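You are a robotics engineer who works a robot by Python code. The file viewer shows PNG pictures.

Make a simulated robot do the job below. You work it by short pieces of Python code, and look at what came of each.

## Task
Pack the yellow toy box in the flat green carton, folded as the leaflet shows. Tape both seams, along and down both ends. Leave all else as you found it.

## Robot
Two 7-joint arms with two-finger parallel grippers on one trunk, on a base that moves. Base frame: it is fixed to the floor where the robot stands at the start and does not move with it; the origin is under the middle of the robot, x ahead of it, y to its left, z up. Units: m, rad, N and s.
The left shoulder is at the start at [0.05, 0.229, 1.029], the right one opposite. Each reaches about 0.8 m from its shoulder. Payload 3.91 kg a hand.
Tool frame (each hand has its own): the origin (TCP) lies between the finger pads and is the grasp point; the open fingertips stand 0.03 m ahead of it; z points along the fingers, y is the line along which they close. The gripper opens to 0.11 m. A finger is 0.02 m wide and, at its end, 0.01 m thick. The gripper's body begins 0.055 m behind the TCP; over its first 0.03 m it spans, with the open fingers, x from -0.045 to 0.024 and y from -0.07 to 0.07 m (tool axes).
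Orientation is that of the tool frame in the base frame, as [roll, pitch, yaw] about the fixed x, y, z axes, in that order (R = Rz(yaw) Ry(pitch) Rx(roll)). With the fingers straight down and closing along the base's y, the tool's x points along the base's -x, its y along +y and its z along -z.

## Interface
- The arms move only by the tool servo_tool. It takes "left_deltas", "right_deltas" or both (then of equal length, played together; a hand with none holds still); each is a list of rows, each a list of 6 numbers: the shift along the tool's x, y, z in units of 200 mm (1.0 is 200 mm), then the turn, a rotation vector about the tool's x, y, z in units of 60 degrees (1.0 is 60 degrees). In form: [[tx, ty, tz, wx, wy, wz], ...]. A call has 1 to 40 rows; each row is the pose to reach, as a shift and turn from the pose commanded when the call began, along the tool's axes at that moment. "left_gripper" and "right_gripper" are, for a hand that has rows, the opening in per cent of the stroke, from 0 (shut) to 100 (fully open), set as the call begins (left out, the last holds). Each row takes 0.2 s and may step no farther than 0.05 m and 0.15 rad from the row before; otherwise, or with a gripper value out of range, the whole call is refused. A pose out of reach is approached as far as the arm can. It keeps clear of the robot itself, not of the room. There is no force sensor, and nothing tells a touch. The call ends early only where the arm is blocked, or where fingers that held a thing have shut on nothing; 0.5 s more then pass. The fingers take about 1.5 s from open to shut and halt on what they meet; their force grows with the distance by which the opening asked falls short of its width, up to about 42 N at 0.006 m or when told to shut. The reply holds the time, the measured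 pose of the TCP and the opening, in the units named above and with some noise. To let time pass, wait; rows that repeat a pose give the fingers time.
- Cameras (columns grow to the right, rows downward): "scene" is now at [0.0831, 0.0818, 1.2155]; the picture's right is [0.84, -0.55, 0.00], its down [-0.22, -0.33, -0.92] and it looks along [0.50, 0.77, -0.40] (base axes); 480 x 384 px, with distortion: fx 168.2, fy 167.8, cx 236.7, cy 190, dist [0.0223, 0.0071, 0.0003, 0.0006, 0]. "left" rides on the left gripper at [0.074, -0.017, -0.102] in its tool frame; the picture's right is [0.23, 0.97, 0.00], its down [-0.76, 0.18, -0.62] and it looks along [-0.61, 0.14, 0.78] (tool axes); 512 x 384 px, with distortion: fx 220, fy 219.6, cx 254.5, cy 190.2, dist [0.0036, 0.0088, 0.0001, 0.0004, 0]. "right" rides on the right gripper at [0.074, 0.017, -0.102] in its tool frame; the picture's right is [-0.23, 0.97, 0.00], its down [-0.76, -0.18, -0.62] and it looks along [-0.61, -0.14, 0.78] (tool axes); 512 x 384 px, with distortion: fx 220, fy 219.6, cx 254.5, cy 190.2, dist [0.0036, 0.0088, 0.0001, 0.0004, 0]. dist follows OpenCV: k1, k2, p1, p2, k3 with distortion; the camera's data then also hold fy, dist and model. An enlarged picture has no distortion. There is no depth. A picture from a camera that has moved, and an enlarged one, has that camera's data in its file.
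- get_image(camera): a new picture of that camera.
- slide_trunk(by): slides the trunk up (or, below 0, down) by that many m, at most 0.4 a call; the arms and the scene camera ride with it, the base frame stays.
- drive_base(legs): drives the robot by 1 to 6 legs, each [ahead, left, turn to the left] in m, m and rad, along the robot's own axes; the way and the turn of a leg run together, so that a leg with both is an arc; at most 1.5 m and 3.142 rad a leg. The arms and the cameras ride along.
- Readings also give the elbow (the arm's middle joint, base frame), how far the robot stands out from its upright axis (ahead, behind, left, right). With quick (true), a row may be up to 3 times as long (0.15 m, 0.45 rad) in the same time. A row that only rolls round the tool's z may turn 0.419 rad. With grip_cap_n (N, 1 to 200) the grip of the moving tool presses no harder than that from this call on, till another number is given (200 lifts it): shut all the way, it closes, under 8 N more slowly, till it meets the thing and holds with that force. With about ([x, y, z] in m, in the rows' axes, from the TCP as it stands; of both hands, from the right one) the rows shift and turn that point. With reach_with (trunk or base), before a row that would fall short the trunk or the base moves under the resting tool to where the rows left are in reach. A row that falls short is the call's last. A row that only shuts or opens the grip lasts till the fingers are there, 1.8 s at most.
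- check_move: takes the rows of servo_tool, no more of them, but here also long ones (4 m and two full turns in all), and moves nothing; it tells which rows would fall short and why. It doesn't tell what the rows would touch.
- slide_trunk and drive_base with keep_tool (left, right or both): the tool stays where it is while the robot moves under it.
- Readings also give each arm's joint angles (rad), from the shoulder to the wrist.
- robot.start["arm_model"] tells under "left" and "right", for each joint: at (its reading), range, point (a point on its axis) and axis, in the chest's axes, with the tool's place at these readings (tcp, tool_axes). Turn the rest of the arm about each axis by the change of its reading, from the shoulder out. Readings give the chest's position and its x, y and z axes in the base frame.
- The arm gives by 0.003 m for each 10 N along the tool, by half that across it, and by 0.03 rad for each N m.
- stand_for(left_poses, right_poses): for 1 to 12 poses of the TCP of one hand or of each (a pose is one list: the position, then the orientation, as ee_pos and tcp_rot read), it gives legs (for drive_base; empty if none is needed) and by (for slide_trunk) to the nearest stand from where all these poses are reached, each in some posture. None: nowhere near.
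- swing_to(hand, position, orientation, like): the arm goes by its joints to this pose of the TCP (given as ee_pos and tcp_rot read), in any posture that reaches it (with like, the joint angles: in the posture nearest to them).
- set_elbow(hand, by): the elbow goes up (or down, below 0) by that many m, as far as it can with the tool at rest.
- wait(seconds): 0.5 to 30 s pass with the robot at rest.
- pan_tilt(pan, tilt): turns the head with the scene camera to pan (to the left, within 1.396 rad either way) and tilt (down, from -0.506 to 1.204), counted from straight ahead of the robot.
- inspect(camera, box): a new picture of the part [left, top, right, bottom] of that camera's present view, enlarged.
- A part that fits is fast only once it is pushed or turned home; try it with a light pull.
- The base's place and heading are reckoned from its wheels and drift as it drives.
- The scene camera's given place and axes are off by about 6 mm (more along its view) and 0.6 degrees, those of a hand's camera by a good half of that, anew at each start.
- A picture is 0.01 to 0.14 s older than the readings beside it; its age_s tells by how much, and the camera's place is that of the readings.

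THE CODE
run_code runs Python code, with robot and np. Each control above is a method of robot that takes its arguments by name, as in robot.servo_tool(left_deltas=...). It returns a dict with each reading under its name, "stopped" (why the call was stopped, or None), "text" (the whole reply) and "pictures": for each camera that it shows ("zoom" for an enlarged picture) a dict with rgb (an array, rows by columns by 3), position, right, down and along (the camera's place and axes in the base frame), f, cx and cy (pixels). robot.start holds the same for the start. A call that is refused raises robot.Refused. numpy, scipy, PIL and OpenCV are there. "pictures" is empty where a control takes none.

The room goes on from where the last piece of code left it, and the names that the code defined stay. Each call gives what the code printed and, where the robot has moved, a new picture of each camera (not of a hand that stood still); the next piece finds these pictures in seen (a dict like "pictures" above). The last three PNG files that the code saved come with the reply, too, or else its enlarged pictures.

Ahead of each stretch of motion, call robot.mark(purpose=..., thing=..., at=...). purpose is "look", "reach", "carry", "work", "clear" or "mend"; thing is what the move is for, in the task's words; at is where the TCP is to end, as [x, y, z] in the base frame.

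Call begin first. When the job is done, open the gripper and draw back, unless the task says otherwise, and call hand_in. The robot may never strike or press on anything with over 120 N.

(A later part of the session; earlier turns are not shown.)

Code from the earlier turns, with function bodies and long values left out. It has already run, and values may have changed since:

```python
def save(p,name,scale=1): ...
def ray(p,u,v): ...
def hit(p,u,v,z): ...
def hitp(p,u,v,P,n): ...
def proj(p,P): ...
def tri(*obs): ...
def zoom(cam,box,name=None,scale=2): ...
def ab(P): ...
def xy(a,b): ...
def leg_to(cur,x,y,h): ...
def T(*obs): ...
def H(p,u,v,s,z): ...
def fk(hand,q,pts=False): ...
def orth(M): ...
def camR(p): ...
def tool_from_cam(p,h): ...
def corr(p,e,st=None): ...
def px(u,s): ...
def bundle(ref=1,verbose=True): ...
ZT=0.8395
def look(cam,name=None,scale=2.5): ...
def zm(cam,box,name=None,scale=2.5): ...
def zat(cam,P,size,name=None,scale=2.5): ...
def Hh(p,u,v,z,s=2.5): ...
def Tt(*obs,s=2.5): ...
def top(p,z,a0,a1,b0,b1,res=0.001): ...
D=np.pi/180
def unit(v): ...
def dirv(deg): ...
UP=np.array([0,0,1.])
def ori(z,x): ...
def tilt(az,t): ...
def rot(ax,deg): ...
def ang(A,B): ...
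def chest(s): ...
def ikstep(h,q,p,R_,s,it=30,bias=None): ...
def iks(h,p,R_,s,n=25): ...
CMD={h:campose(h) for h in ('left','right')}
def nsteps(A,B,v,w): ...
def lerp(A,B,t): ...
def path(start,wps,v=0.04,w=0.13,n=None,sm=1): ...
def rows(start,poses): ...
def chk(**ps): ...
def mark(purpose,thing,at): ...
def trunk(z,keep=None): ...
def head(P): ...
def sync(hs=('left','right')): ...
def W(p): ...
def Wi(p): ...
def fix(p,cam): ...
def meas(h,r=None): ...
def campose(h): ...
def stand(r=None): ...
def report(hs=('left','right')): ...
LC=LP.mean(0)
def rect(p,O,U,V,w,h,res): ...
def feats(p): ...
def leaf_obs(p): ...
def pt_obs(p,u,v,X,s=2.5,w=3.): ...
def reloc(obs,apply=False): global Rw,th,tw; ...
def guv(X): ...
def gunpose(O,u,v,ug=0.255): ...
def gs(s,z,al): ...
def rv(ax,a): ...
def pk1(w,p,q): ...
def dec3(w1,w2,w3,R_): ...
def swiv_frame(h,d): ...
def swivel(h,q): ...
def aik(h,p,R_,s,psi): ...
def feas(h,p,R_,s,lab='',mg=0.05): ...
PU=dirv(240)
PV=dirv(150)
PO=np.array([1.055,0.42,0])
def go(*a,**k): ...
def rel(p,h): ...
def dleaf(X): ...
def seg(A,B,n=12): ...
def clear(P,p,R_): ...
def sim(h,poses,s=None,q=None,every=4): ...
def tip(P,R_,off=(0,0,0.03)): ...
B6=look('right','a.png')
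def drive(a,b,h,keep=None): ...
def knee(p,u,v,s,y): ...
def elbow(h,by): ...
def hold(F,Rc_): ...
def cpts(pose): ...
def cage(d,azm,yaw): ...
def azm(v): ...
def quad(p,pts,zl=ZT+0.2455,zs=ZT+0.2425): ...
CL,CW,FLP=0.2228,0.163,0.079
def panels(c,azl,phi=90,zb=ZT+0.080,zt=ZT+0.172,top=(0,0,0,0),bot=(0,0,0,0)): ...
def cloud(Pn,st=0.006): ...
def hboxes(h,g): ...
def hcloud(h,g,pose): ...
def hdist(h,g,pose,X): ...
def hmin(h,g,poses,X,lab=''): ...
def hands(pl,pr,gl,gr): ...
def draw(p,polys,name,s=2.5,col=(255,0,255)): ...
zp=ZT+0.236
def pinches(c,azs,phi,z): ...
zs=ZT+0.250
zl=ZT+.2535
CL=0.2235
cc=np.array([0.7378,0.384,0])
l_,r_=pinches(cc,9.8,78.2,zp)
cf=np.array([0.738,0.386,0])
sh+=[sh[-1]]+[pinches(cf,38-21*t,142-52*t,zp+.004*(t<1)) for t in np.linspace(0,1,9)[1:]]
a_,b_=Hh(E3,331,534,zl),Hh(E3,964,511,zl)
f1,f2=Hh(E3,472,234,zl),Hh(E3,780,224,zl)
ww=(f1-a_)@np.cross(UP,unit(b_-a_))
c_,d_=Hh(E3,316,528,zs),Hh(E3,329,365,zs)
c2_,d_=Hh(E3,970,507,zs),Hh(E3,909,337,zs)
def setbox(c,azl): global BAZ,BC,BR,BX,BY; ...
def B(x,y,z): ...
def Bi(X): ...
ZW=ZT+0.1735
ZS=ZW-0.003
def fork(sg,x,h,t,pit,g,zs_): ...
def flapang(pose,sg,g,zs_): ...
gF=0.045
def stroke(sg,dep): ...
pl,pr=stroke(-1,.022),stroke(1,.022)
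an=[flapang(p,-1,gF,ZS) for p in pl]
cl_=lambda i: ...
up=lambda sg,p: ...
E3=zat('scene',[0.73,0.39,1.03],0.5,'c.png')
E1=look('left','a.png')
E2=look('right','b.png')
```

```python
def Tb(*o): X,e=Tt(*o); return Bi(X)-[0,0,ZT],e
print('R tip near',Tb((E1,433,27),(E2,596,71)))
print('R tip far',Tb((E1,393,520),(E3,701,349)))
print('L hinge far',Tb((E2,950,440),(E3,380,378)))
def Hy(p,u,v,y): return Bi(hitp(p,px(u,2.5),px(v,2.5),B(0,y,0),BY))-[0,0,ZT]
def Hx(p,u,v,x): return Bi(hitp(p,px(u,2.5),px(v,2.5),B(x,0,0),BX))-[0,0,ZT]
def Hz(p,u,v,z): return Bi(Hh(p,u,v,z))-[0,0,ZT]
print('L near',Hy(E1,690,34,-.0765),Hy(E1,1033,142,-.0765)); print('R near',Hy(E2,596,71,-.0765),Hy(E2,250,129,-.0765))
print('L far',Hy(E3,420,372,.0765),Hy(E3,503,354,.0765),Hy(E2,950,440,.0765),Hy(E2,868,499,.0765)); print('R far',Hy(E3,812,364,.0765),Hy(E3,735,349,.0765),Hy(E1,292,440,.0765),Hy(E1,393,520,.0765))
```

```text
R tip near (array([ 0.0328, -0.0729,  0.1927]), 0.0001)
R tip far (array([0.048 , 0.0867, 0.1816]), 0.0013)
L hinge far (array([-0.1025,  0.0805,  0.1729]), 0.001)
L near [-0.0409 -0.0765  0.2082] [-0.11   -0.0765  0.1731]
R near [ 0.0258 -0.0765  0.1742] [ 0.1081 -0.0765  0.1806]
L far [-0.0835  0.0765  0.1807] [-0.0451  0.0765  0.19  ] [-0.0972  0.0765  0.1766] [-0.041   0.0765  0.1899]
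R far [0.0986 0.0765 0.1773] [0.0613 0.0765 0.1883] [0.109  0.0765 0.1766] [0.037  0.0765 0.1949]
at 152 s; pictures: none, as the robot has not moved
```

```python
def deep(sg): 
    p=path(CMD['left' if sg<0 else 'right'],[fork(sg,0.036,-0.02,20,10,gF,ZS),fork(sg,0.0235,-0.037,13,9,gF,ZS)],n=7)
    return p+[p[-1]]+path(p[-1],[fork(sg,0.036,-0.015,18,9,gF,ZS),fork(sg,0.04,0.04,18,6,gF,ZS)],n=5)
pl,pr=deep(-1),deep(1); an=[flapang(p,-1,gF,ZS) for p in pl]; print(np.round(an)); an=np.maximum(an,76)
hmin('left',gF,pl,cl_);hmin('right',gF,pr,cl_);hands(pl,pr,gF,gF)
mark('work','short flaps of the carton',pr[6][0])
go(left=pl[:7],right=pr[:7]); E1a=look('left','b.png',1.5)
mark('clear','short flaps of the carton',pr[-1][0])
go(left=pl[8:],right=pr[8:])
E3=zat('scene',[0.73,0.39,1.03],0.5,'c.png');E1=look('left','a.png')
```

```text
[ 89. 104. 117. 127. 136. 143. 150. 150. 131. 108.  83.  64.  51.]
 left {'f+': (1, 6), 'f-': (17, 10), 'F+': (4, 6), 'F-': (39, 10), 'body': (36, 6), 'side': (15, 6), 'wrist': (26, 6), 'cam': (16, 6)}
 right {'f+': (17, 10), 'f-': (1, 6), 'F+': (39, 10), 'F-': (4, 6), 'body': (36, 6), 'side': (15, 6), 'wrist': (26, 6), 'cam': (16, 6)}
hand-hand left {'f+': (75, 12), 'f-': (21, 12), 'F+': (82, 12), 'F-': (28, 12), 'body': (20, 12), 'side': (64, 12), 'wrist': (65, 12), 'cam': (65, 12)}
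left cmd [0.7213 0.4478 1.009 ] | meas [0.2 0.7 3.3] cam [ 0.  -0.   1.4] fk [ 1.9 -2.1  2.8] rot [ 0.1 -0.3 -0.1] open 0.045 elb [0.49 0.65 1.29] q [ 1.63  0.01 -1.96  1.14  2.07 -1.17  0.8 ]
right cmd [0.7587 0.3249 1.009 ] | meas [-0.7 -0.3  2.3] cam [-1.8  0.2  2.8] fk [ 1.5 -2.1  2.8] rot [ 0.1 -0.2 -0.3] open 0.045 elb [0.71 0.03 1.31] q [ 1.74  0.78 -2.07  1.68 -1.2   1.09 -2.27]
t 153.9 stand [ 0.2645  0.297  25.7189  1.2768]
left cmd [0.7237 0.4347 1.0881] | meas [-1.1  1.8  0.2] cam [-2.   0.9  0.1] fk [ 0.  -0.9  0.1] rot [ 0.2 -0.1  0.1] open 0.0451 elb [0.48 0.67 1.33] q [ 1.75  0.08 -1.87  1.26  2.12 -1.17  0.87]
right cmd [0.7534 0.3371 1.0881] | meas [ 0.1 -0.3 -1.5] cam [ 0.6 -1.3 -0.3] fk [ 1.7 -2.1  0.4] rot [ 0. -0. -0.] open 0.0453 elb [0.69 0.01 1.33] q [ 1.87  0.84 -2.    1.76 -1.13  1.14 -2.24]
t 155.4 stand [ 0.2645  0.297  25.7189  1.2761]
at 155 s; pictures: scene, right, left, b.png, c.png, a.png
```

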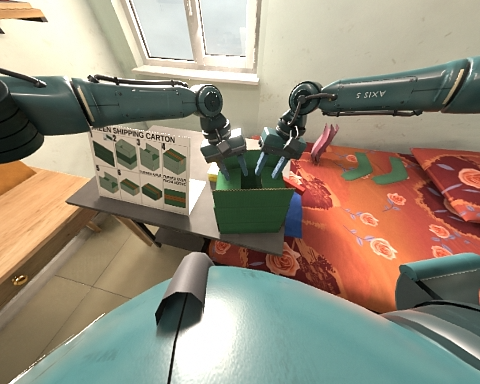

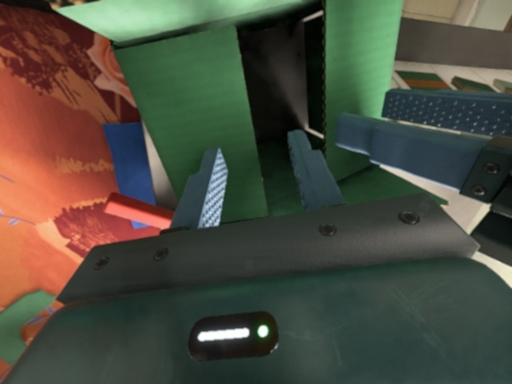

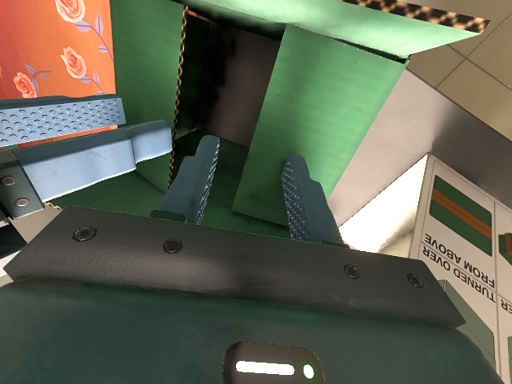

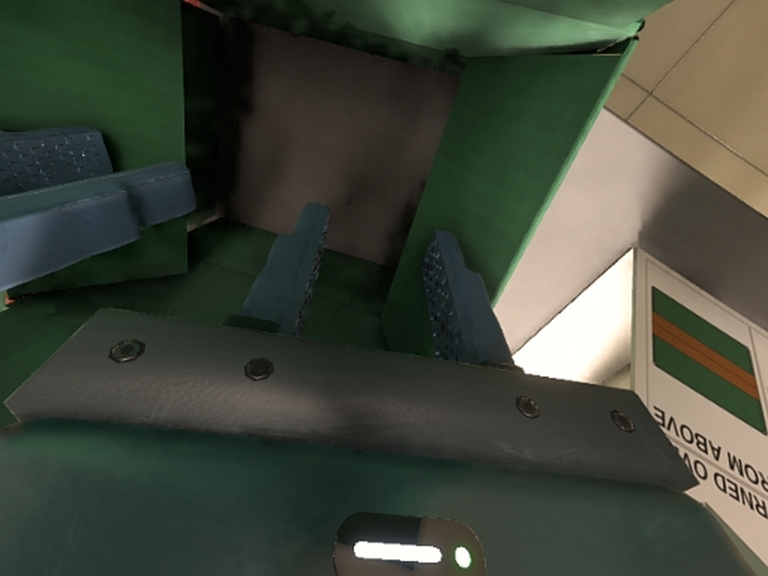

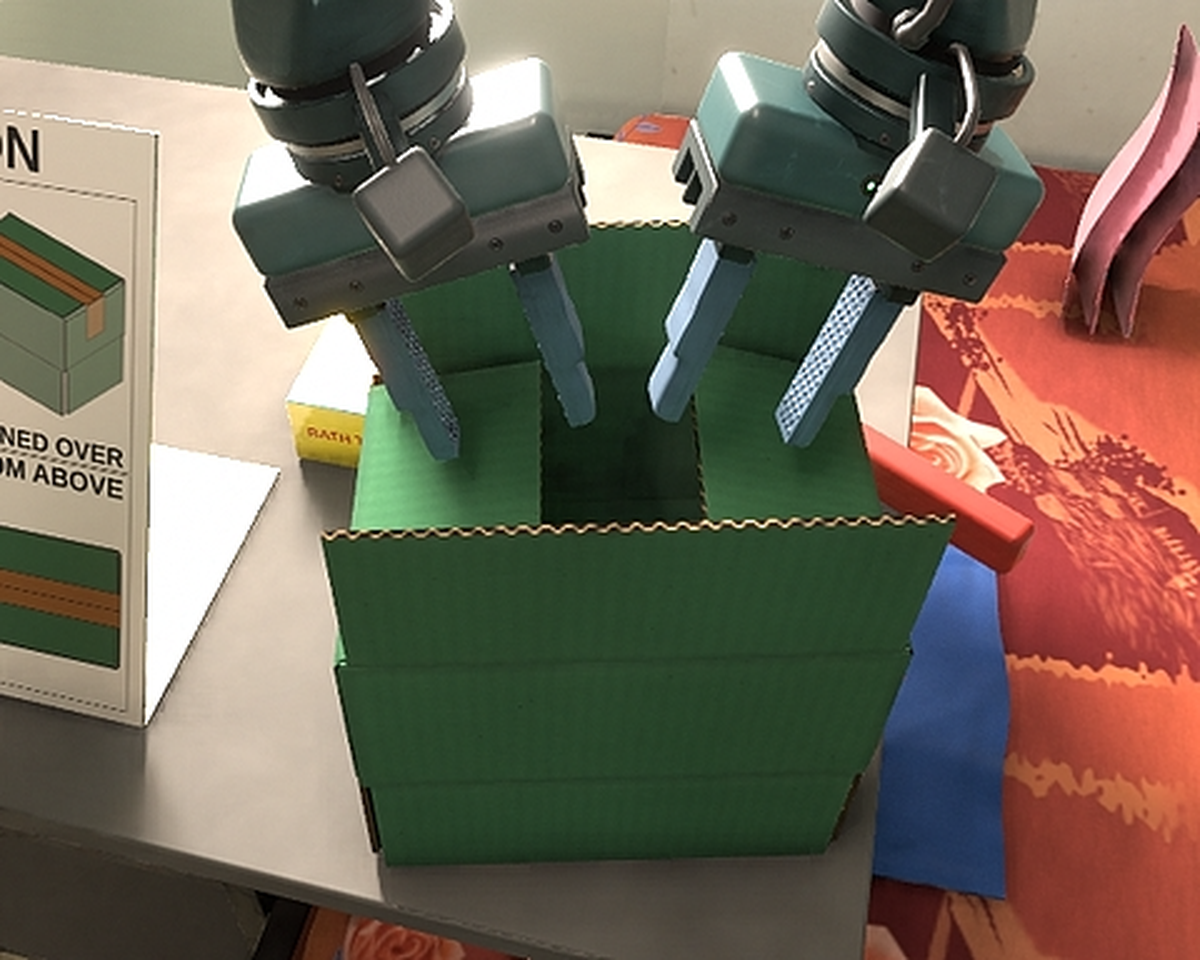

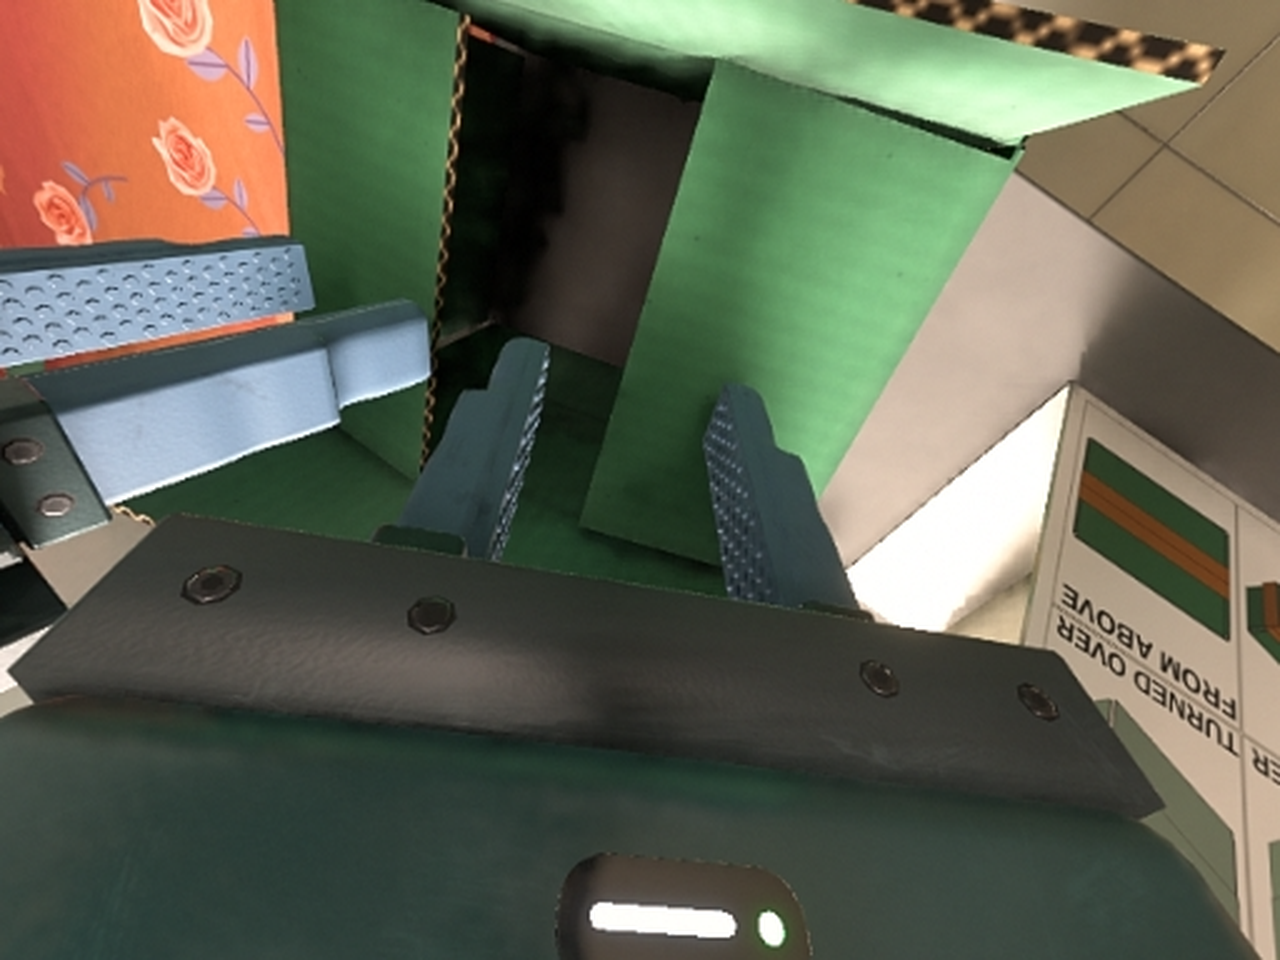

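```python
E2=look('right','b.png')
a_,b_=Hh(E3,322,536,zl),Hh(E3,955,518,zl); f1,f2=Hh(E3,588,228,zl),Hh(E3,686,223,zl); ww=(f1-a_)@np.cross(UP,unit(b_-a_)); print(a_,b_,azm(b_-a_),ww,Hh(E3,386,865,ZT),Hh(E3,824,852,ZT))
setbox((a_+b_)/2+np.cross(UP,unit(b_-a_))*0.163/2,azm(b_-a_)); print(BC,BAZ)
print('L tip far',Tb((E1,580,526),(E3,540,361)),'R tip far',Tb((E1,420,478),(E2,268*2.5,214*2.5)))
print('L far',Hy(E3,385,379,.0765),Hy(E3,450,371,.0765),Hy(E3,540,361,.0765),Hy(E1,580,526,.0765),Hy(E1,715,563,.0765)); print('R far',Hy(E3,803,363,.0765),Hy(E3,725,348,.0765),Hy(E1,340,426,.0765),Hy(E1,420,478,.0765))
print('deep R',Hy(E1a,12*2.5/1.5,297*2.5/1.5,.0765),Hy(E1a,187*2.5/1.5,273*2.5/1.5,.0765))
E4=zat('left',B(-.09,-.08,ZW),0.09,'a.png')
```

```text
[0.6245 0.467  1.093 ] [0.6848 0.261  1.093 ] -73.67735386988272 0.16639853008986 [0.6269 0.4678 0.8395] [0.6871 0.2612 0.8395]
[0.7328 0.3869 0.    ] -73.67735386988272
L tip far (array([-0.0269,  0.0762,  0.1864]), 0.0006) R tip far (array([0.042 , 0.0806, 0.19  ]), 0.0006)
L far [-0.0981  0.0765  0.1782] [-0.0679  0.0765  0.182 ] [-0.0265  0.0765  0.1867] [-0.0272  0.0765  0.1854] [-0.0825  0.0765  0.1761]
R far [0.0952 0.0765 0.181 ] [0.0578 0.0765 0.1916] [0.0866 0.0765 0.1813] [0.0392 0.0765 0.1939]
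deep R [0.1121 0.0765 0.1724] [0.0662 0.0765 0.1107]
at 155 s; pictures: b.png, a.png
```

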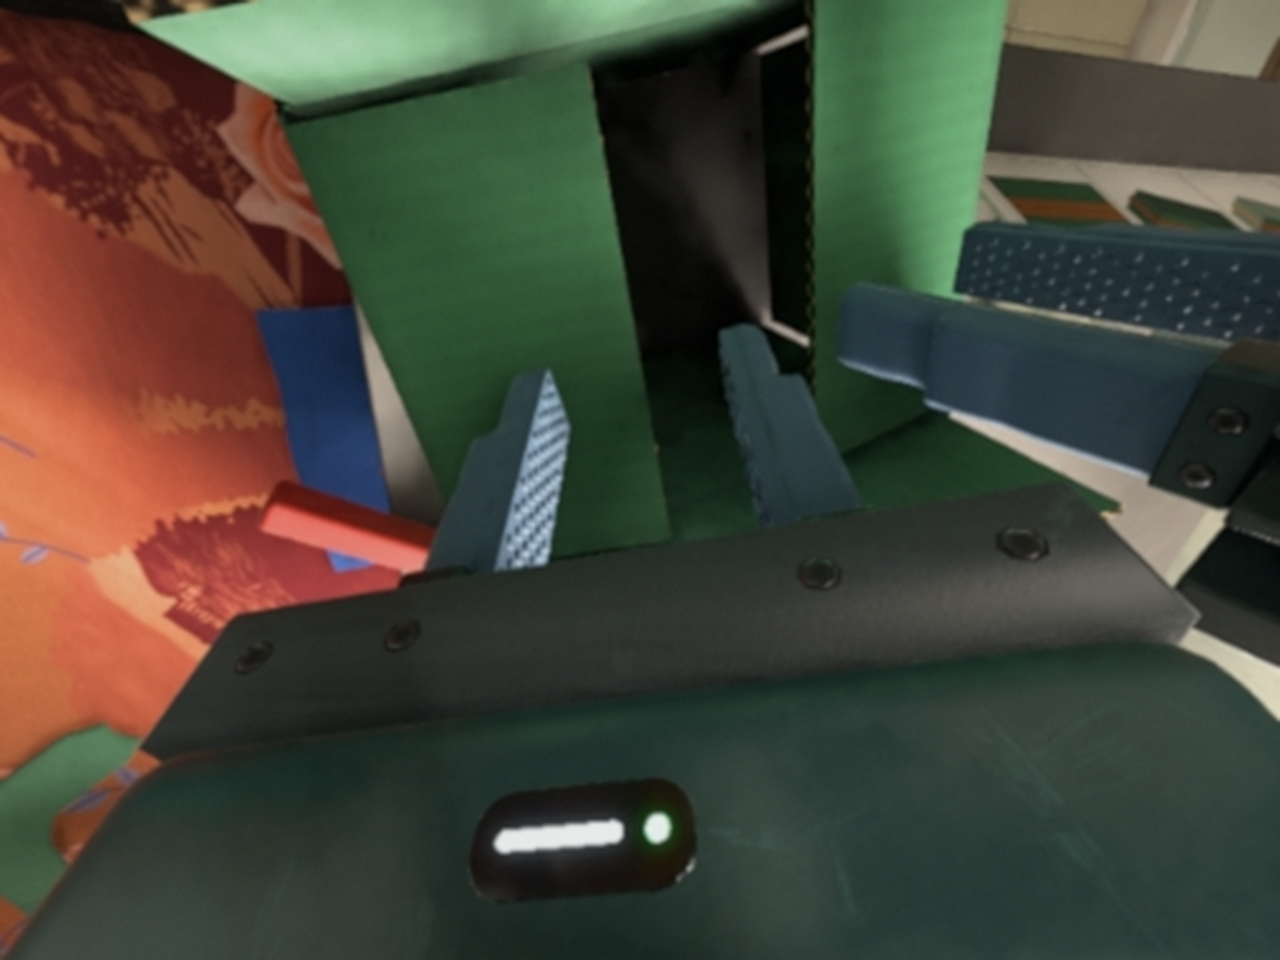

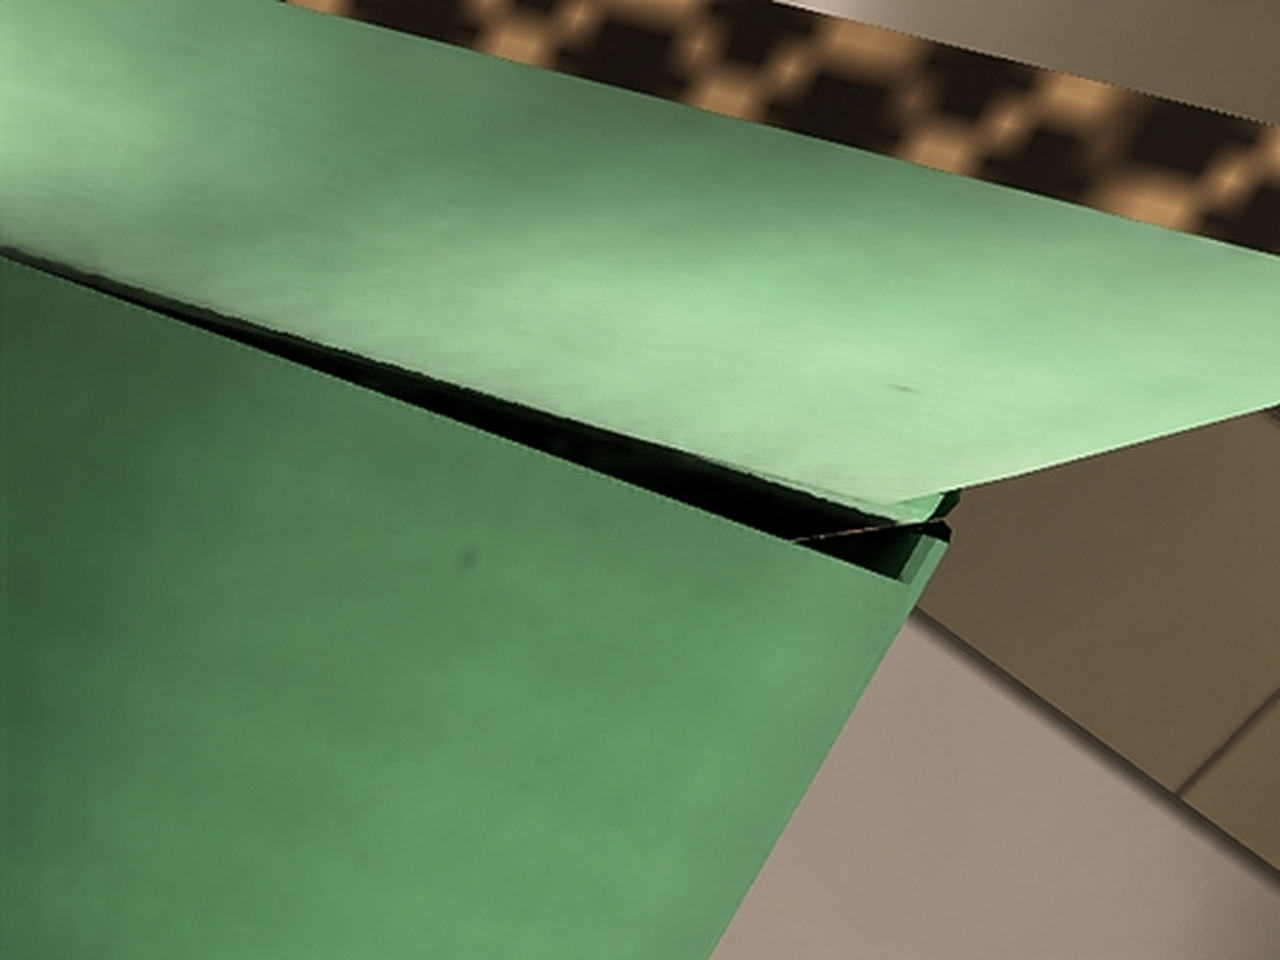

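```python
print('hub',Hh(E2:=look('right'),0,0,.9) if 0 else '', Hh(B6,766,369,.8967), PO+.1047*PU+.06*PV)
ZL=ZT+0.1755; ZTOP=ZT+0.178     # long-flap hinge, top face when shut
def gunpose(O,u,v,ug=0.255):
    w=np.cross(v,u); return O+ug*u+0.032*v, ori(-u,w)
def gs(x,z,al):
    u=UP*np.cos(al*D)-BX*np.sin(al*D); v=-BX*np.cos(al*D)-UP*np.sin(al*D); return gunpose(B(x,0,z),u,v)
def Rhold(t=55,yaw=0): return rot(UP,yaw)@rot(BX,t)@ori(-UP,-BY)
print(Rhold()[:,2],BY)
for sW in (np.array([0.285,0.43,22,1.276]),np.array([0.285,0.45,28,1.276])):
    print(sW)
    feas('right',*gunpose(PO+UP*.869,PU,PV),sW,'pick')
    for a in [(-.15,ZTOP+.03,15),(-.14,ZTOP-.06,20),(-.126,ZTOP+.013,15),(-.02,ZTOP+.013,0),(0.05,ZTOP+.013,-25),(.126,ZTOP+.013,-45),(.126,ZTOP-.06,-55),(.126,ZTOP-.06,-15)]: feas('right',*gs(*a),sW,str(np.round(a,2)))
    feas('right',B(0,.035,ZS+.02),ori(-UP,-BY),sW,'short hold')
    feas('left',*tip(B(.02,-.095,ZL+.07),Rhold(55,-15)),sW,'L start');feas('left',*tip(B(.02,0,ZL),Rhold(55,-15)),sW,'L hold');feas('left',*tip(B(.02,-.06,ZL),Rhold(55,-15)),sW,'L side')
```

```text
hub  [0.9508 0.359  0.8967] [0.9507 0.3593 0.    ]
[ 0.7861  0.2302 -0.5736] [0.9597 0.281  0.    ]
[ 0.285  0.43  22.     1.276]
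pick [0.9  0.22 0.87] psi 40 170  best 40 0.6 [ 0.25  0.55  0.14  0.64 -0.86  1.3  -2.09]
[-0.15  1.05 15.  ] [0.66 0.62 1.29] psi 110 170  best 140 0.27 [ 2.35 -0.13 -2.03  1.18 -0.75  1.71  1.17]
[-0.14  0.96 20.  ] [0.66 0.63 1.19] psi 100 160  best 120 0.25 [ 2.01 -0.14 -1.85  1.24 -1.11  1.76  1.37]
[-0.13  1.03 15.  ] [0.67 0.6  1.27] psi 110 170  best 140 0.34 [ 2.36 -0.06 -2.06  1.31 -0.76  1.64  1.18]
[-0.02  1.03  0.  ] [0.72 0.44 1.29] psi 90 140  best 120 0.48 [ 2.48  0.61 -2.09  1.79 -0.86  1.52  1.06]
[  0.05   1.03 -25.  ] [0.77 0.26 1.28] psi 60 140 gaps best 110 0.46 [-0.12  2.1   0.27  1.78 -0.62  1.41  0.39]
[  0.13   1.03 -45.  ] [0.81 0.11 1.23] psi 70 170  best 130 0.41 [-0.15  2.13 -0.31  1.31 -0.15  1.6  -0.39]
[  0.13   0.96 -55.  ] [0.82 0.08 1.13] psi 70 190 gaps best 140 0.36 [-0.59  1.98 -0.19  1.09  0.    1.65 -0.67]
[  0.13   0.96 -15.  ] [0.78 0.23 1.21] psi 70 140 gaps best 110 0.53 [-0.15  2.03  0.21  1.86 -0.88  1.37  0.42]
short hold [0.77 0.4  1.03] psi 60 130  best 100 0.62 [ 1.65  0.86 -1.85  1.9  -1.59  1.35 -2.01]
L start [0.62 0.34 1.1 ] NONE
L hold [0.71 0.37 1.03] psi 20 90  best 60 0.14 [ 0.97 -0.27 -1.6   1.61  0.04 -1.58  1.4 ]
L side [0.66 0.35 1.03] psi 10 70  best 40 0.11 [ 0.67 -0.29 -1.54  1.73 -0.25 -1.7   1.21]
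[ 0.285  0.45  28.     1.276]
pick [0.9  0.22 0.87] psi 50 170  best 50 0.61 [ 0.1   0.64  0.22  0.64 -0.73  1.34 -2.11]
[-0.15  1.05 15.  ] [0.66 0.62 1.29] psi 110 170  best 140 0.35 [ 2.42  0.05 -2.09  1.4  -0.73  1.65  1.24]
[-0.14  0.96 20.  ] [0.66 0.63 1.19] psi 100 170  best 130 0.39 [ 2.16  0.02 -2.02  1.47 -0.96  1.62  1.42]
[-0.13  1.03 15.  ] [0.67 0.6  1.27] psi 110 170  best 140 0.42 [ 2.44  0.11 -2.13  1.52 -0.74  1.59  1.25]
[-0.02  1.03  0.  ] [0.72 0.44 1.29] psi 90 130  best 110 0.39 [ 2.52  0.84 -2.07  1.92 -0.93  1.62  1.14]
[  0.05   1.03 -25.  ] [0.77 0.26 1.28] psi 70 130  best 100 0.49 [ 0.32  1.99 -0.09  1.83 -0.72  1.52  0.42]
[  0.13   1.03 -45.  ] [0.81 0.11 1.23] psi 80 180  best 140 0.36 [ 0.02  2.2  -0.69  1.29 -0.04  1.64 -0.55]
[  0.13   0.96 -55.  ] [0.82 0.08 1.13] psi 80 190  best 140 0.3 [-0.21  1.9  -0.61  1.06 -0.03  1.71 -0.71]
[  0.13   0.96 -15.  ] [0.78 0.23 1.21] psi 80 140  best 100 0.51 [ 0.41  1.92 -0.27  1.91 -0.98  1.5   0.43]
short hold [0.77 0.4  1.03] psi 60 120  best 90 0.49 [ 1.37  1.11 -1.53  2.02 -1.71  1.49 -2.02]
L start [0.62 0.34 1.1 ] NONE
L hold [0.71 0.37 1.03] NONE
L side [0.66 0.35 1.03] NONE
at 155 s; pictures: none, as the robot has not moved
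```

```python
def best(h,pose,s,psis):
    sg=1 if h=='right' else -1; o=[(x[0],psi,x[1]) for psi in psis for x in aik(h,*pose,s,psi) if x[1][5]*sg>0 and x[1][2]<-0.6 and x[1][0]>0.5]
    return max(o,key=lambda x:x[0]) if o else (-1,0,None)
Rh=Rhold(45,-25)
RP=[gs(*a) for a in [(-.14,ZTOP-.06,12),(-.126,ZTOP+.013,10),(-.04,ZTOP+.013,0),(0.05,ZTOP+.013,-20),(.126,ZTOP+.013,-42),(.126,ZTOP-.06,-50),(.126,ZTOP-.06,-15)]]
LPs=[tip(B(0,-.095,ZL+.07),Rh),tip(B(0.0,0,ZL),Rh),tip(B(0.0,-.06,ZL),Rh)]
res=[]
for a0 in (0.22,0.25,0.285):
  for b0 in (0.26,0.30,0.34,0.38,0.42):
    for hd in (15,22,29,36):
        s=np.array([a0,b0,hd,1.276]); mr_=[best('right',p,s,(105,120))[0] for p in RP]; ml_=[best('left',p,s,(50,70,90))[0] for p in LPs]
        c,C=chest(s); dpk=np.linalg.norm(PO+.445*PU+.032*PV+UP*.869-c-C@[.05,-.229,0])
        res.append((min(mr_+ml_),s,np.round(mr_,2),np.round(ml_,2),round(dpk,3)))
for x in sorted(res,key=lambda x:-x[0])[:10]: print(*x[1:])
s=stand(); print(s,np.round([best('right',p,s,(105,120))[0] for p in RP],2),np.round([best('left',p,s,(50,70,90))[0] for p in LPs],2))
```

```text
[ 0.22   0.42  15.     1.276] [0.24 0.22 0.42 0.45 0.24 0.24 0.4 ] [0.3  0.37 0.35] 0.648
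[ 0.25   0.42  15.     1.276] [0.26 0.24 0.45 0.4  0.2  0.31 0.32] [0.28 0.39 0.35] 0.626
[ 0.25   0.38  15.     1.276] [0.12 0.17 0.42 0.51 0.23 0.41 0.43] [0.4  0.51 0.45] 0.617
[ 0.22   0.34  22.     1.276] [0.1  0.14 0.4  0.46 0.1  0.39 0.37] [0.45 0.47 0.48] 0.616
[ 0.22   0.38  15.     1.276] [0.08 0.12 0.4  0.49 0.33 0.33 0.48] [0.43 0.49 0.48] 0.639
[ 0.22   0.38  22.     1.276] [0.27 0.21 0.43 0.34 0.04 0.36 0.25] [0.32 0.35 0.36] 0.624
[ 0.285  0.38  15.     1.276] [0.14 0.2  0.45 0.48 0.03 0.3  0.37] [0.31 0.51 0.44] 0.592
[ 0.22   0.42  22.     1.276] [0.35 0.25 0.45 0.2  0.02 0.25 0.1 ] [0.19 0.23 0.23] 0.634
[ 0.285  0.42  15.     1.276] [ 0.27  0.26  0.47  0.34 -0.04  0.3   0.22] [0.25 0.4  0.34] 0.601
[ 0.285  0.34  15.     1.276] [-0.05  0.02  0.42  0.58  0.12  0.32  0.49] [0.22 0.51 0.36] 0.585
[ 0.2645  0.297  25.7189  1.2761] [ 0.03  0.09  0.42  0.43 -0.35 -0.33  0.3 ] [0.32 0.58 0.48]
at 155 s; pictures: none, as the robot has not moved
```

```python
res=[]
for a0 in (0.255,0.27,0.285):
  for b0 in (0.38,0.40,0.42,0.44):
    for hd in (5,9,13,17):
      for zz in (1.25,1.276):
        s=np.array([a0,b0,hd,zz]); c,C=chest(s); dpk=np.linalg.norm(PO+.44*PU+.032*PV+UP*.869-c-C@[.05,-.229,0])
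        if dpk>0.603: continue
        mr_=[best('right',p,s,(105,120))[0] for p in RP]; ml_=[best('left',p,s,(50,70,90))[0] for p in LPs]
        res.append((min(mr_+ml_),s,np.round(mr_,2),np.round(ml_,2),round(dpk,3)))
for x in sorted(res,key=lambda x:-x[0])[:8]: print(*x[1:])
s=sorted(res,key=lambda x:-x[0])[0][1]
for p in RP: print(best('right',p,s,(95,105,115,125)))
print(Hh(B6,552,500,.887),Hh(B6,563,515,.887),(Hh(B6,558,508,.887)-PO)@PU)
```

```text
[ 0.27  0.42 13.    1.25] [0.21 0.18 0.39 0.44 0.16 0.32 0.34] [0.29 0.43 0.35] 0.6
[ 0.27  0.4  13.    1.25] [0.15 0.16 0.38 0.47 0.18 0.37 0.4 ] [0.3  0.48 0.41] 0.595
[0.285 0.42  9.    1.25 ] [0.14 0.18 0.39 0.47 0.27 0.34 0.45] [0.21 0.48 0.38] 0.598
[ 0.285  0.4   13.     1.276] [0.17 0.23 0.45 0.47 0.11 0.39 0.37] [0.29 0.48 0.4 ] 0.601
[ 0.285  0.4   13.     1.25 ] [0.15 0.17 0.39 0.48 0.1  0.31 0.37] [0.26 0.48 0.4 ] 0.584
[ 0.255  0.38  17.     1.25 ] [0.15 0.14 0.38 0.46 0.09 0.31 0.35] [0.38 0.47 0.42] 0.593
[ 0.285  0.38  13.     1.276] [0.09 0.15 0.44 0.53 0.15 0.39 0.43] [0.29 0.54 0.43] 0.597
[ 0.285  0.38  13.     1.25 ] [0.08 0.13 0.38 0.5  0.13 0.31 0.43] [0.27 0.54 0.4 ] 0.58
(np.float64(0.2224923929122658), 115, array([ 2.0238, -0.1789, -1.7242,  1.1278, -1.1436,  1.7576,  1.2049]))
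(np.float64(0.2214146184125534), 125, array([ 2.2258, -0.133 , -1.8005,  1.0733, -0.9378,  1.7857,  1.0816]))
(np.float64(0.43680838543020073), 125, array([ 2.3795,  0.3155, -1.9802,  1.4715, -0.8079,  1.5703,  0.934 ]))
(np.float64(0.4415713545378317), 105, array([ 2.4284,  0.8707, -2.1241,  1.5613, -0.7558,  1.5462,  0.5409]))
(np.float64(0.2481596651500464), 95, array([ 2.2215,  1.1363, -2.1119,  1.1469, -0.6148,  1.759 ,  0.0328]))
(np.float64(0.319282938915042), 105, array([ 1.9825,  1.1707, -2.1666,  1.046 , -0.4813,  1.6878, -0.2361]))
(np.float64(0.40691805581581164), 95, array([ 2.1753,  1.0433, -1.9237,  1.6337, -1.037 ,  1.6002,  0.5253]))
[0.8743 0.1883 0.887 ] [0.8879 0.1775 0.887 ] 0.2922875098920995
at 155 s; pictures: none, as the robot has not moved
```

```python
mark('reach','long flaps of the carton',LPs[0][0])
drive(0.278,0.41,13,keep='both'); trunk(1.262,keep='both'); head([0.73,0.39,0.98]); report()
A1=zat('scene',LC+[0,0,-.02],0.7,'b.png'); reloc(leaf_obs(A1),apply=True)
E3=zat('scene',[0.73,0.39,1.0],0.5,'c.png'); draw(E3,panels(BC,BAZ,90,zt=ZL,top=(0,75,0,82)),'a.png')
```

```text
drive None [] [ 0.2763  0.4099 13.2857  1.2765]
trunk None {} [ 0.2764  0.41   13.2857  1.2634]
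left cmd [0.7208 0.4391 1.0886] | meas [-0.3 -0.  -0.9] cam [ 0.4 -0.3 -0.1] fk [ 1.5 -2.5 -0.5] rot [-0.   0.   0.1] open 0.0451 elb [0.55 0.74 1.34] q [ 1.84  0.15 -1.9   1.5   2.06 -1.03  1.25]
right cmd [0.7507 0.3402 1.088 ] | meas [ 1.  -0.5 -0.4] cam [ 0.1 -0.4 -1.2] fk [ 2.2 -2.5 -0.4] rot [-0.1  0.1 -0.1] open 0.0453 elb [0.63 0.04 1.32] q [ 1.86  0.84 -1.95  1.75 -1.1   1.25 -2.44]
t 160.6 stand [ 0.2764  0.41   13.2857  1.2634]
reloc n 308 shift mm [ 1. -0.] deg -0.04 median mrad 0.59
at 161 s; pictures: scene, b.png, c.png, a.png
```

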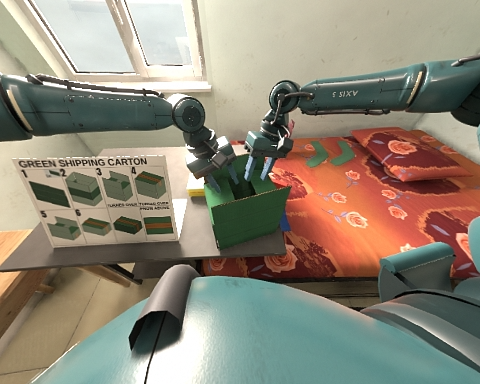

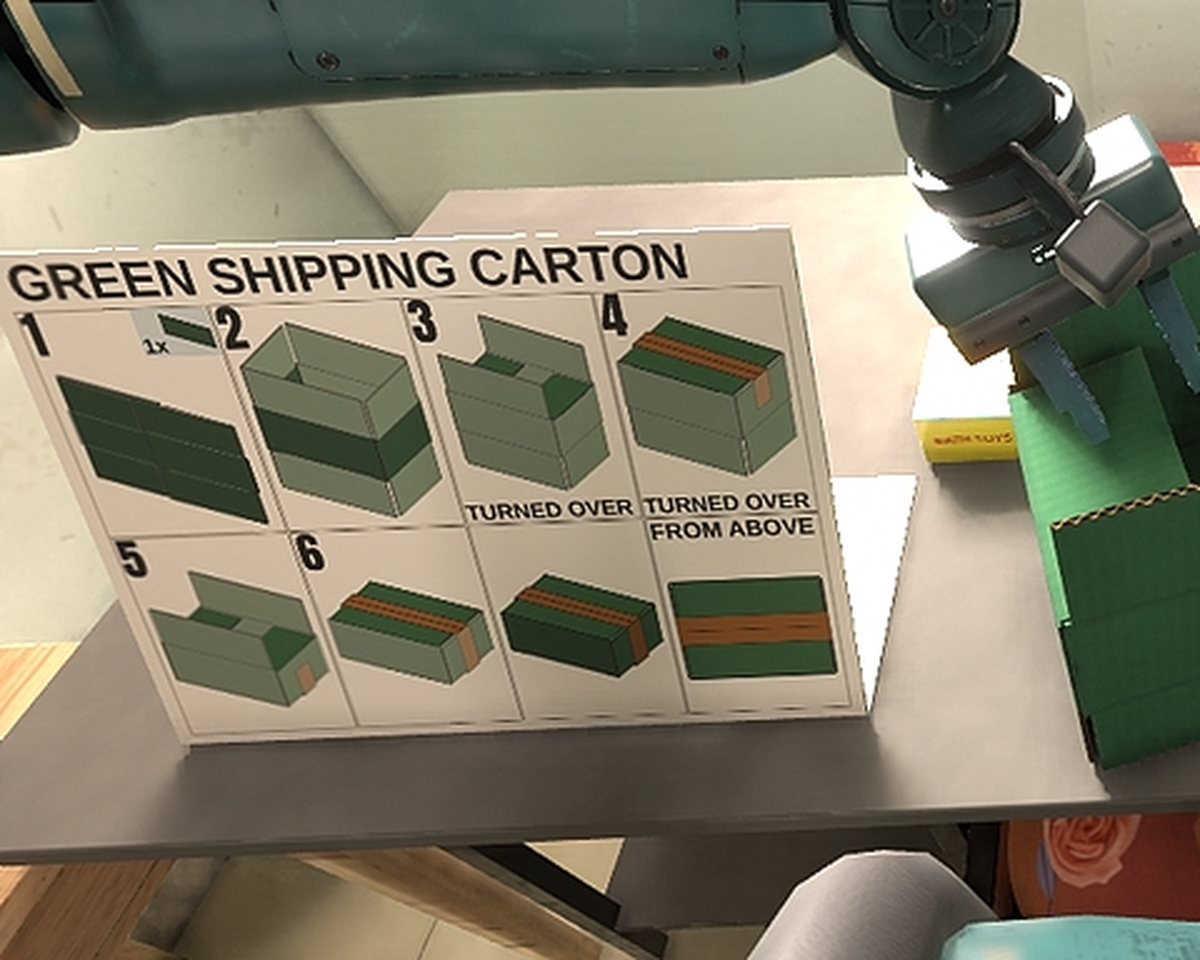

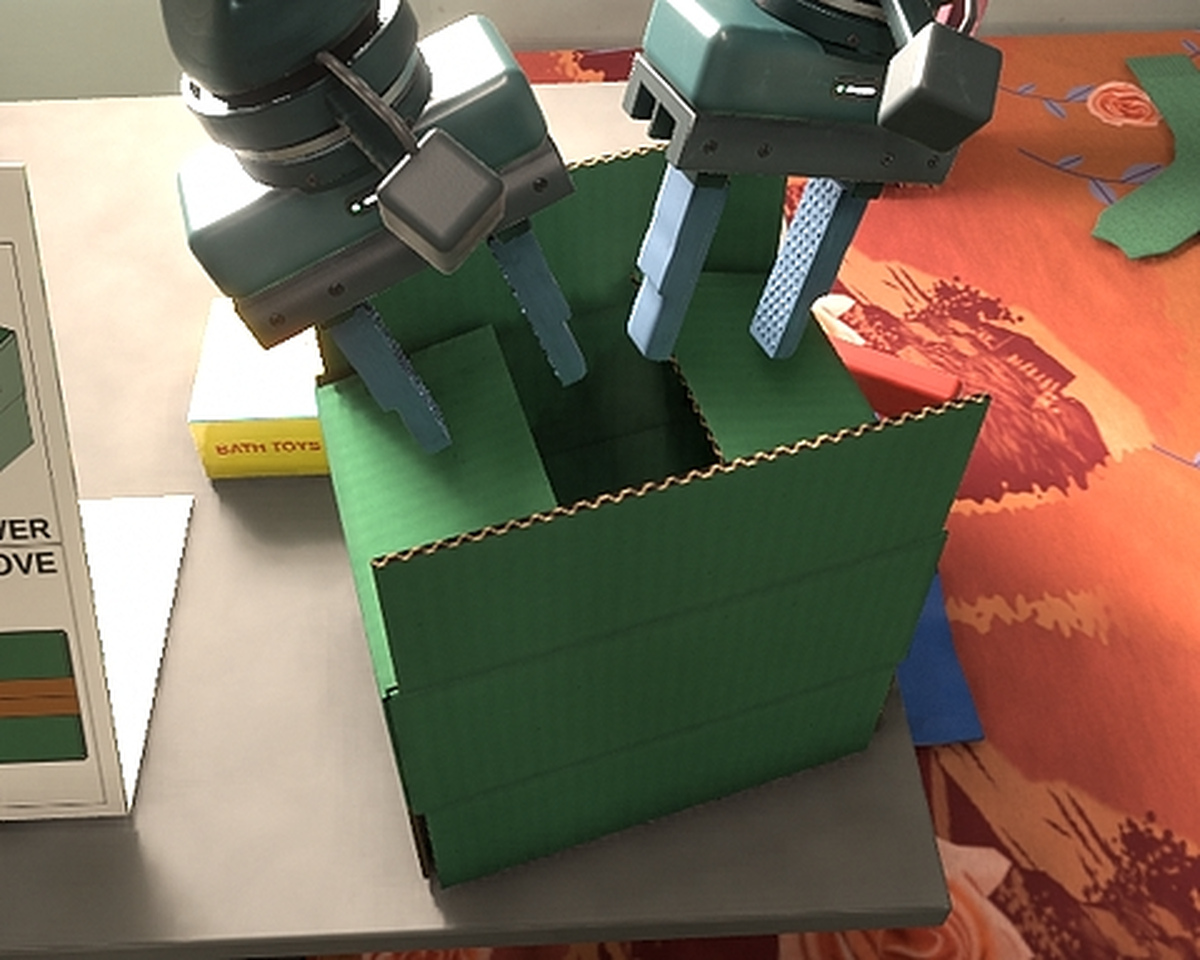

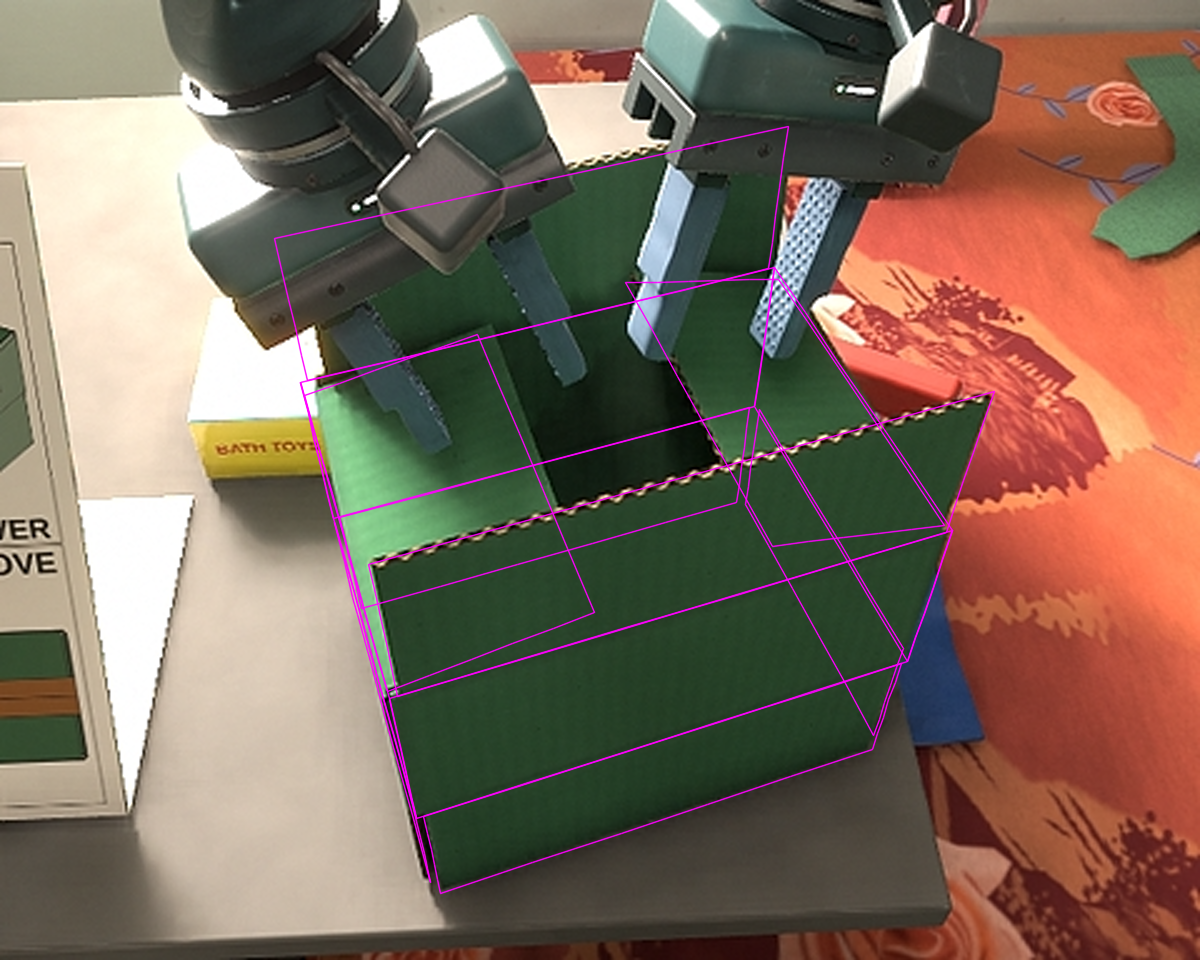

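```python
print(Hz(E3,372,563,zl),Hz(E3,991,396,zl),Hz(E3,384,694,ZL),Hz(E3,947,531,ZL),Hz(E3,317,381,ZL),Hz(E3,443,888,ZT),Hz(E3,866,747,ZT),Hz(E3,572,166,zl),Hz(E3,662,146,zl))
setbox(B(0.002,0.001,0),BAZ)
FC=np.array([[x,y,0] for x in(-.01,.01) for y in (-.009,.009)])
def onflap(side,x,thd,r_,R_,lift=0.):
    "shut fingertips on a long flap's outer face; side -1 near, +1 far"
    d=-side*BY*np.sin(thd*D)+UP*np.cos(thd*D); n=side*BY*np.cos(thd*D)+UP*np.sin(thd*D)
    return tip(B(x,side*(CW/2-.0015),ZTOP-.003)+d*r_+n*(.003+lift+(-(FC@R_.T)@n).max()),R_)
Rs=rot(BX,-4)@ori(-UP,-BY)
l0=onflap(-1,0,0,.064,Rh,.008)
pl=path(CMD['left'],[(CMD['left'][0]+UP*.055,CMD['left'][1]),tip(B(-.02,-.075,ZL+.108),Rhold(28,-12)),(l0[0]+UP*.035-BY*.008,Rh),l0],n=16)
pr=[CMD['right']]*4+path(CMD['right'],[tip(B(0.003,.04,ZL+.035),Rs),tip(B(0,.04,ZL-.004),Rs)],n=12)
C_a=cloud(panels(BC,BAZ,90,zt=ZL,top=(0,90,0,90)))
hmin('left',.02,pl,C_a);hmin('right',.11,pr[:-1],C_a);hands(pl,pr,.03,.11)
ths=np.linspace(0,90,13); pf=[onflap(-1,0,t,.064-.009*t/90,Rh,.002*(t/90)) for t in ths]
hmin('left',0,pf,lambda i:cloud(panels(BC,BAZ,90,zt=ZL,top=(ths[i],90,0,90))));hands(pf,pr[-1:],0,.11)
sim('left',pl+pf);sim('right',pr);
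```

```text
[-0.1076 -0.0809  0.2535] [ 0.1075 -0.0824  0.2535] [-0.113  -0.0792  0.1755] [ 0.1095 -0.0813  0.1755] [-0.1048  0.0798  0.1755] [-0.1069 -0.0793  0.    ] [ 0.107  -0.0793  0.    ] [0.0148 0.0872 0.2535] [0.0544 0.0875 0.2535]
 left {'f+': (6, 15), 'f-': (18, 15), 'F+': (23, 15), 'F-': (36, 15), 'body': (66, 15), 'side': (87, 0), 'wrist': (107, 0), 'cam': (110, 0)}
 right {'f+': (10, 14), 'f-': (10, 14), 'F+': (25, 14), 'F-': (25, 14), 'body': (16, 14), 'side': (34, 14), 'wrist': (56, 14), 'cam': (59, 14)}
hand-hand left {'f+': (30, 4), 'f-': (4, 3), 'F+': (31, 9), 'F-': (10, 7), 'body': (-2, 7), 'side': (13, 8), 'wrist': (29, 7), 'cam': (62, 5)}
 left {'f+': (3, 5), 'f-': (5, 12), 'F+': (19, 0), 'F-': (23, 12), 'body': (54, 12), 'side': (95, 0), 'wrist': (85, 12), 'cam': (76, 12)}
hand-hand left {'f+': (37, 4), 'f-': (39, 4), 'F+': (25, 7), 'F-': (30, 7), 'body': (9, 8), 'side': (2, 12), 'wrist': (23, 12), 'cam': (97, 9)}
0 [0.722 0.439 1.114] q [ 1.88  0.16 -1.87  1.51  2.1  -1.08  1.25] psi 112 elb [0.55 0.74 1.35] wr [0.72 0.5  1.29] 
4 [0.693 0.419 1.146] q [ 2.07  0.09 -1.9   1.67  1.97 -1.04  1.44] psi 121 elb [0.54 0.72 1.41] wr [0.66 0.45 1.33] 
8 [0.654 0.39  1.149] q [ 2.29 -0.09 -1.94  1.85  1.76 -1.02  1.74] psi 136 elb [0.51 0.65 1.46] wr [0.58 0.39 1.32] 
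12 [0.621 0.367 1.14 ] q [ 2.44 -0.24 -1.94  2.04  1.43 -0.95  2.08] psi 148 elb [0.49 0.6  1.49] wr [0.5  0.38 1.29] 
16 [0.624 0.362 1.1  ] q [ 2.41 -0.35 -2.04  2.09  1.13 -0.94  2.32] psi 151 elb [0.49 0.57 1.47] wr [0.49 0.38 1.23] 
20 [0.658 0.372 1.093] q [ 2.36 -0.33 -2.13  2.02  1.08 -0.87  2.27] psi 152 elb [0.5  0.58 1.46] wr [0.53 0.39 1.23] 
24 [0.68  0.379 1.073] q [ 2.3  -0.34 -2.21  1.96  1.01 -0.84  2.28] psi 152 elb [0.52 0.58 1.44] wr [0.55 0.4  1.21] 
28 [0.689 0.381 1.048] q [ 2.22 -0.37 -2.27  1.92  0.94 -0.84  2.32] psi 151 elb [0.53 0.58 1.43] wr [0.56 0.4  1.18] 
left leaflet clearance [0.296 0.19  0.136] [0 0 0]
0 [0.751 0.34  1.088] q [ 1.86  0.84 -1.95  1.76 -1.1   1.24 -2.43] psi 104 elb [0.64 0.04 1.32] wr [0.79 0.29 1.27] 
4 [0.754 0.346 1.087] q [ 1.87  0.8  -1.95  1.75 -1.12  1.25 -2.4 ] psi 105 elb [0.64 0.05 1.32] wr [0.79 0.3  1.27] 
8 [0.766 0.372 1.083] q [ 1.89  0.64 -1.99  1.68 -1.18  1.29 -2.29] psi 109 elb [0.66 0.09 1.34] wr [0.79 0.35 1.27] 
12 [0.775 0.394 1.074] q [ 1.89  0.5  -2.02  1.59 -1.23  1.32 -2.22] psi 113 elb [0.67 0.13 1.34] wr [0.79 0.4  1.26] 
15 [0.775 0.397 1.041] q [ 1.83  0.48 -2.05  1.58 -1.27  1.26 -2.21] psi 114 elb [0.68 0.14 1.33] wr [0.79 0.4  1.23] 
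right leaflet clearance [0.479 0.2   0.146] [15 15 15]
at 161 s; pictures: none, as the robot has not moved
```

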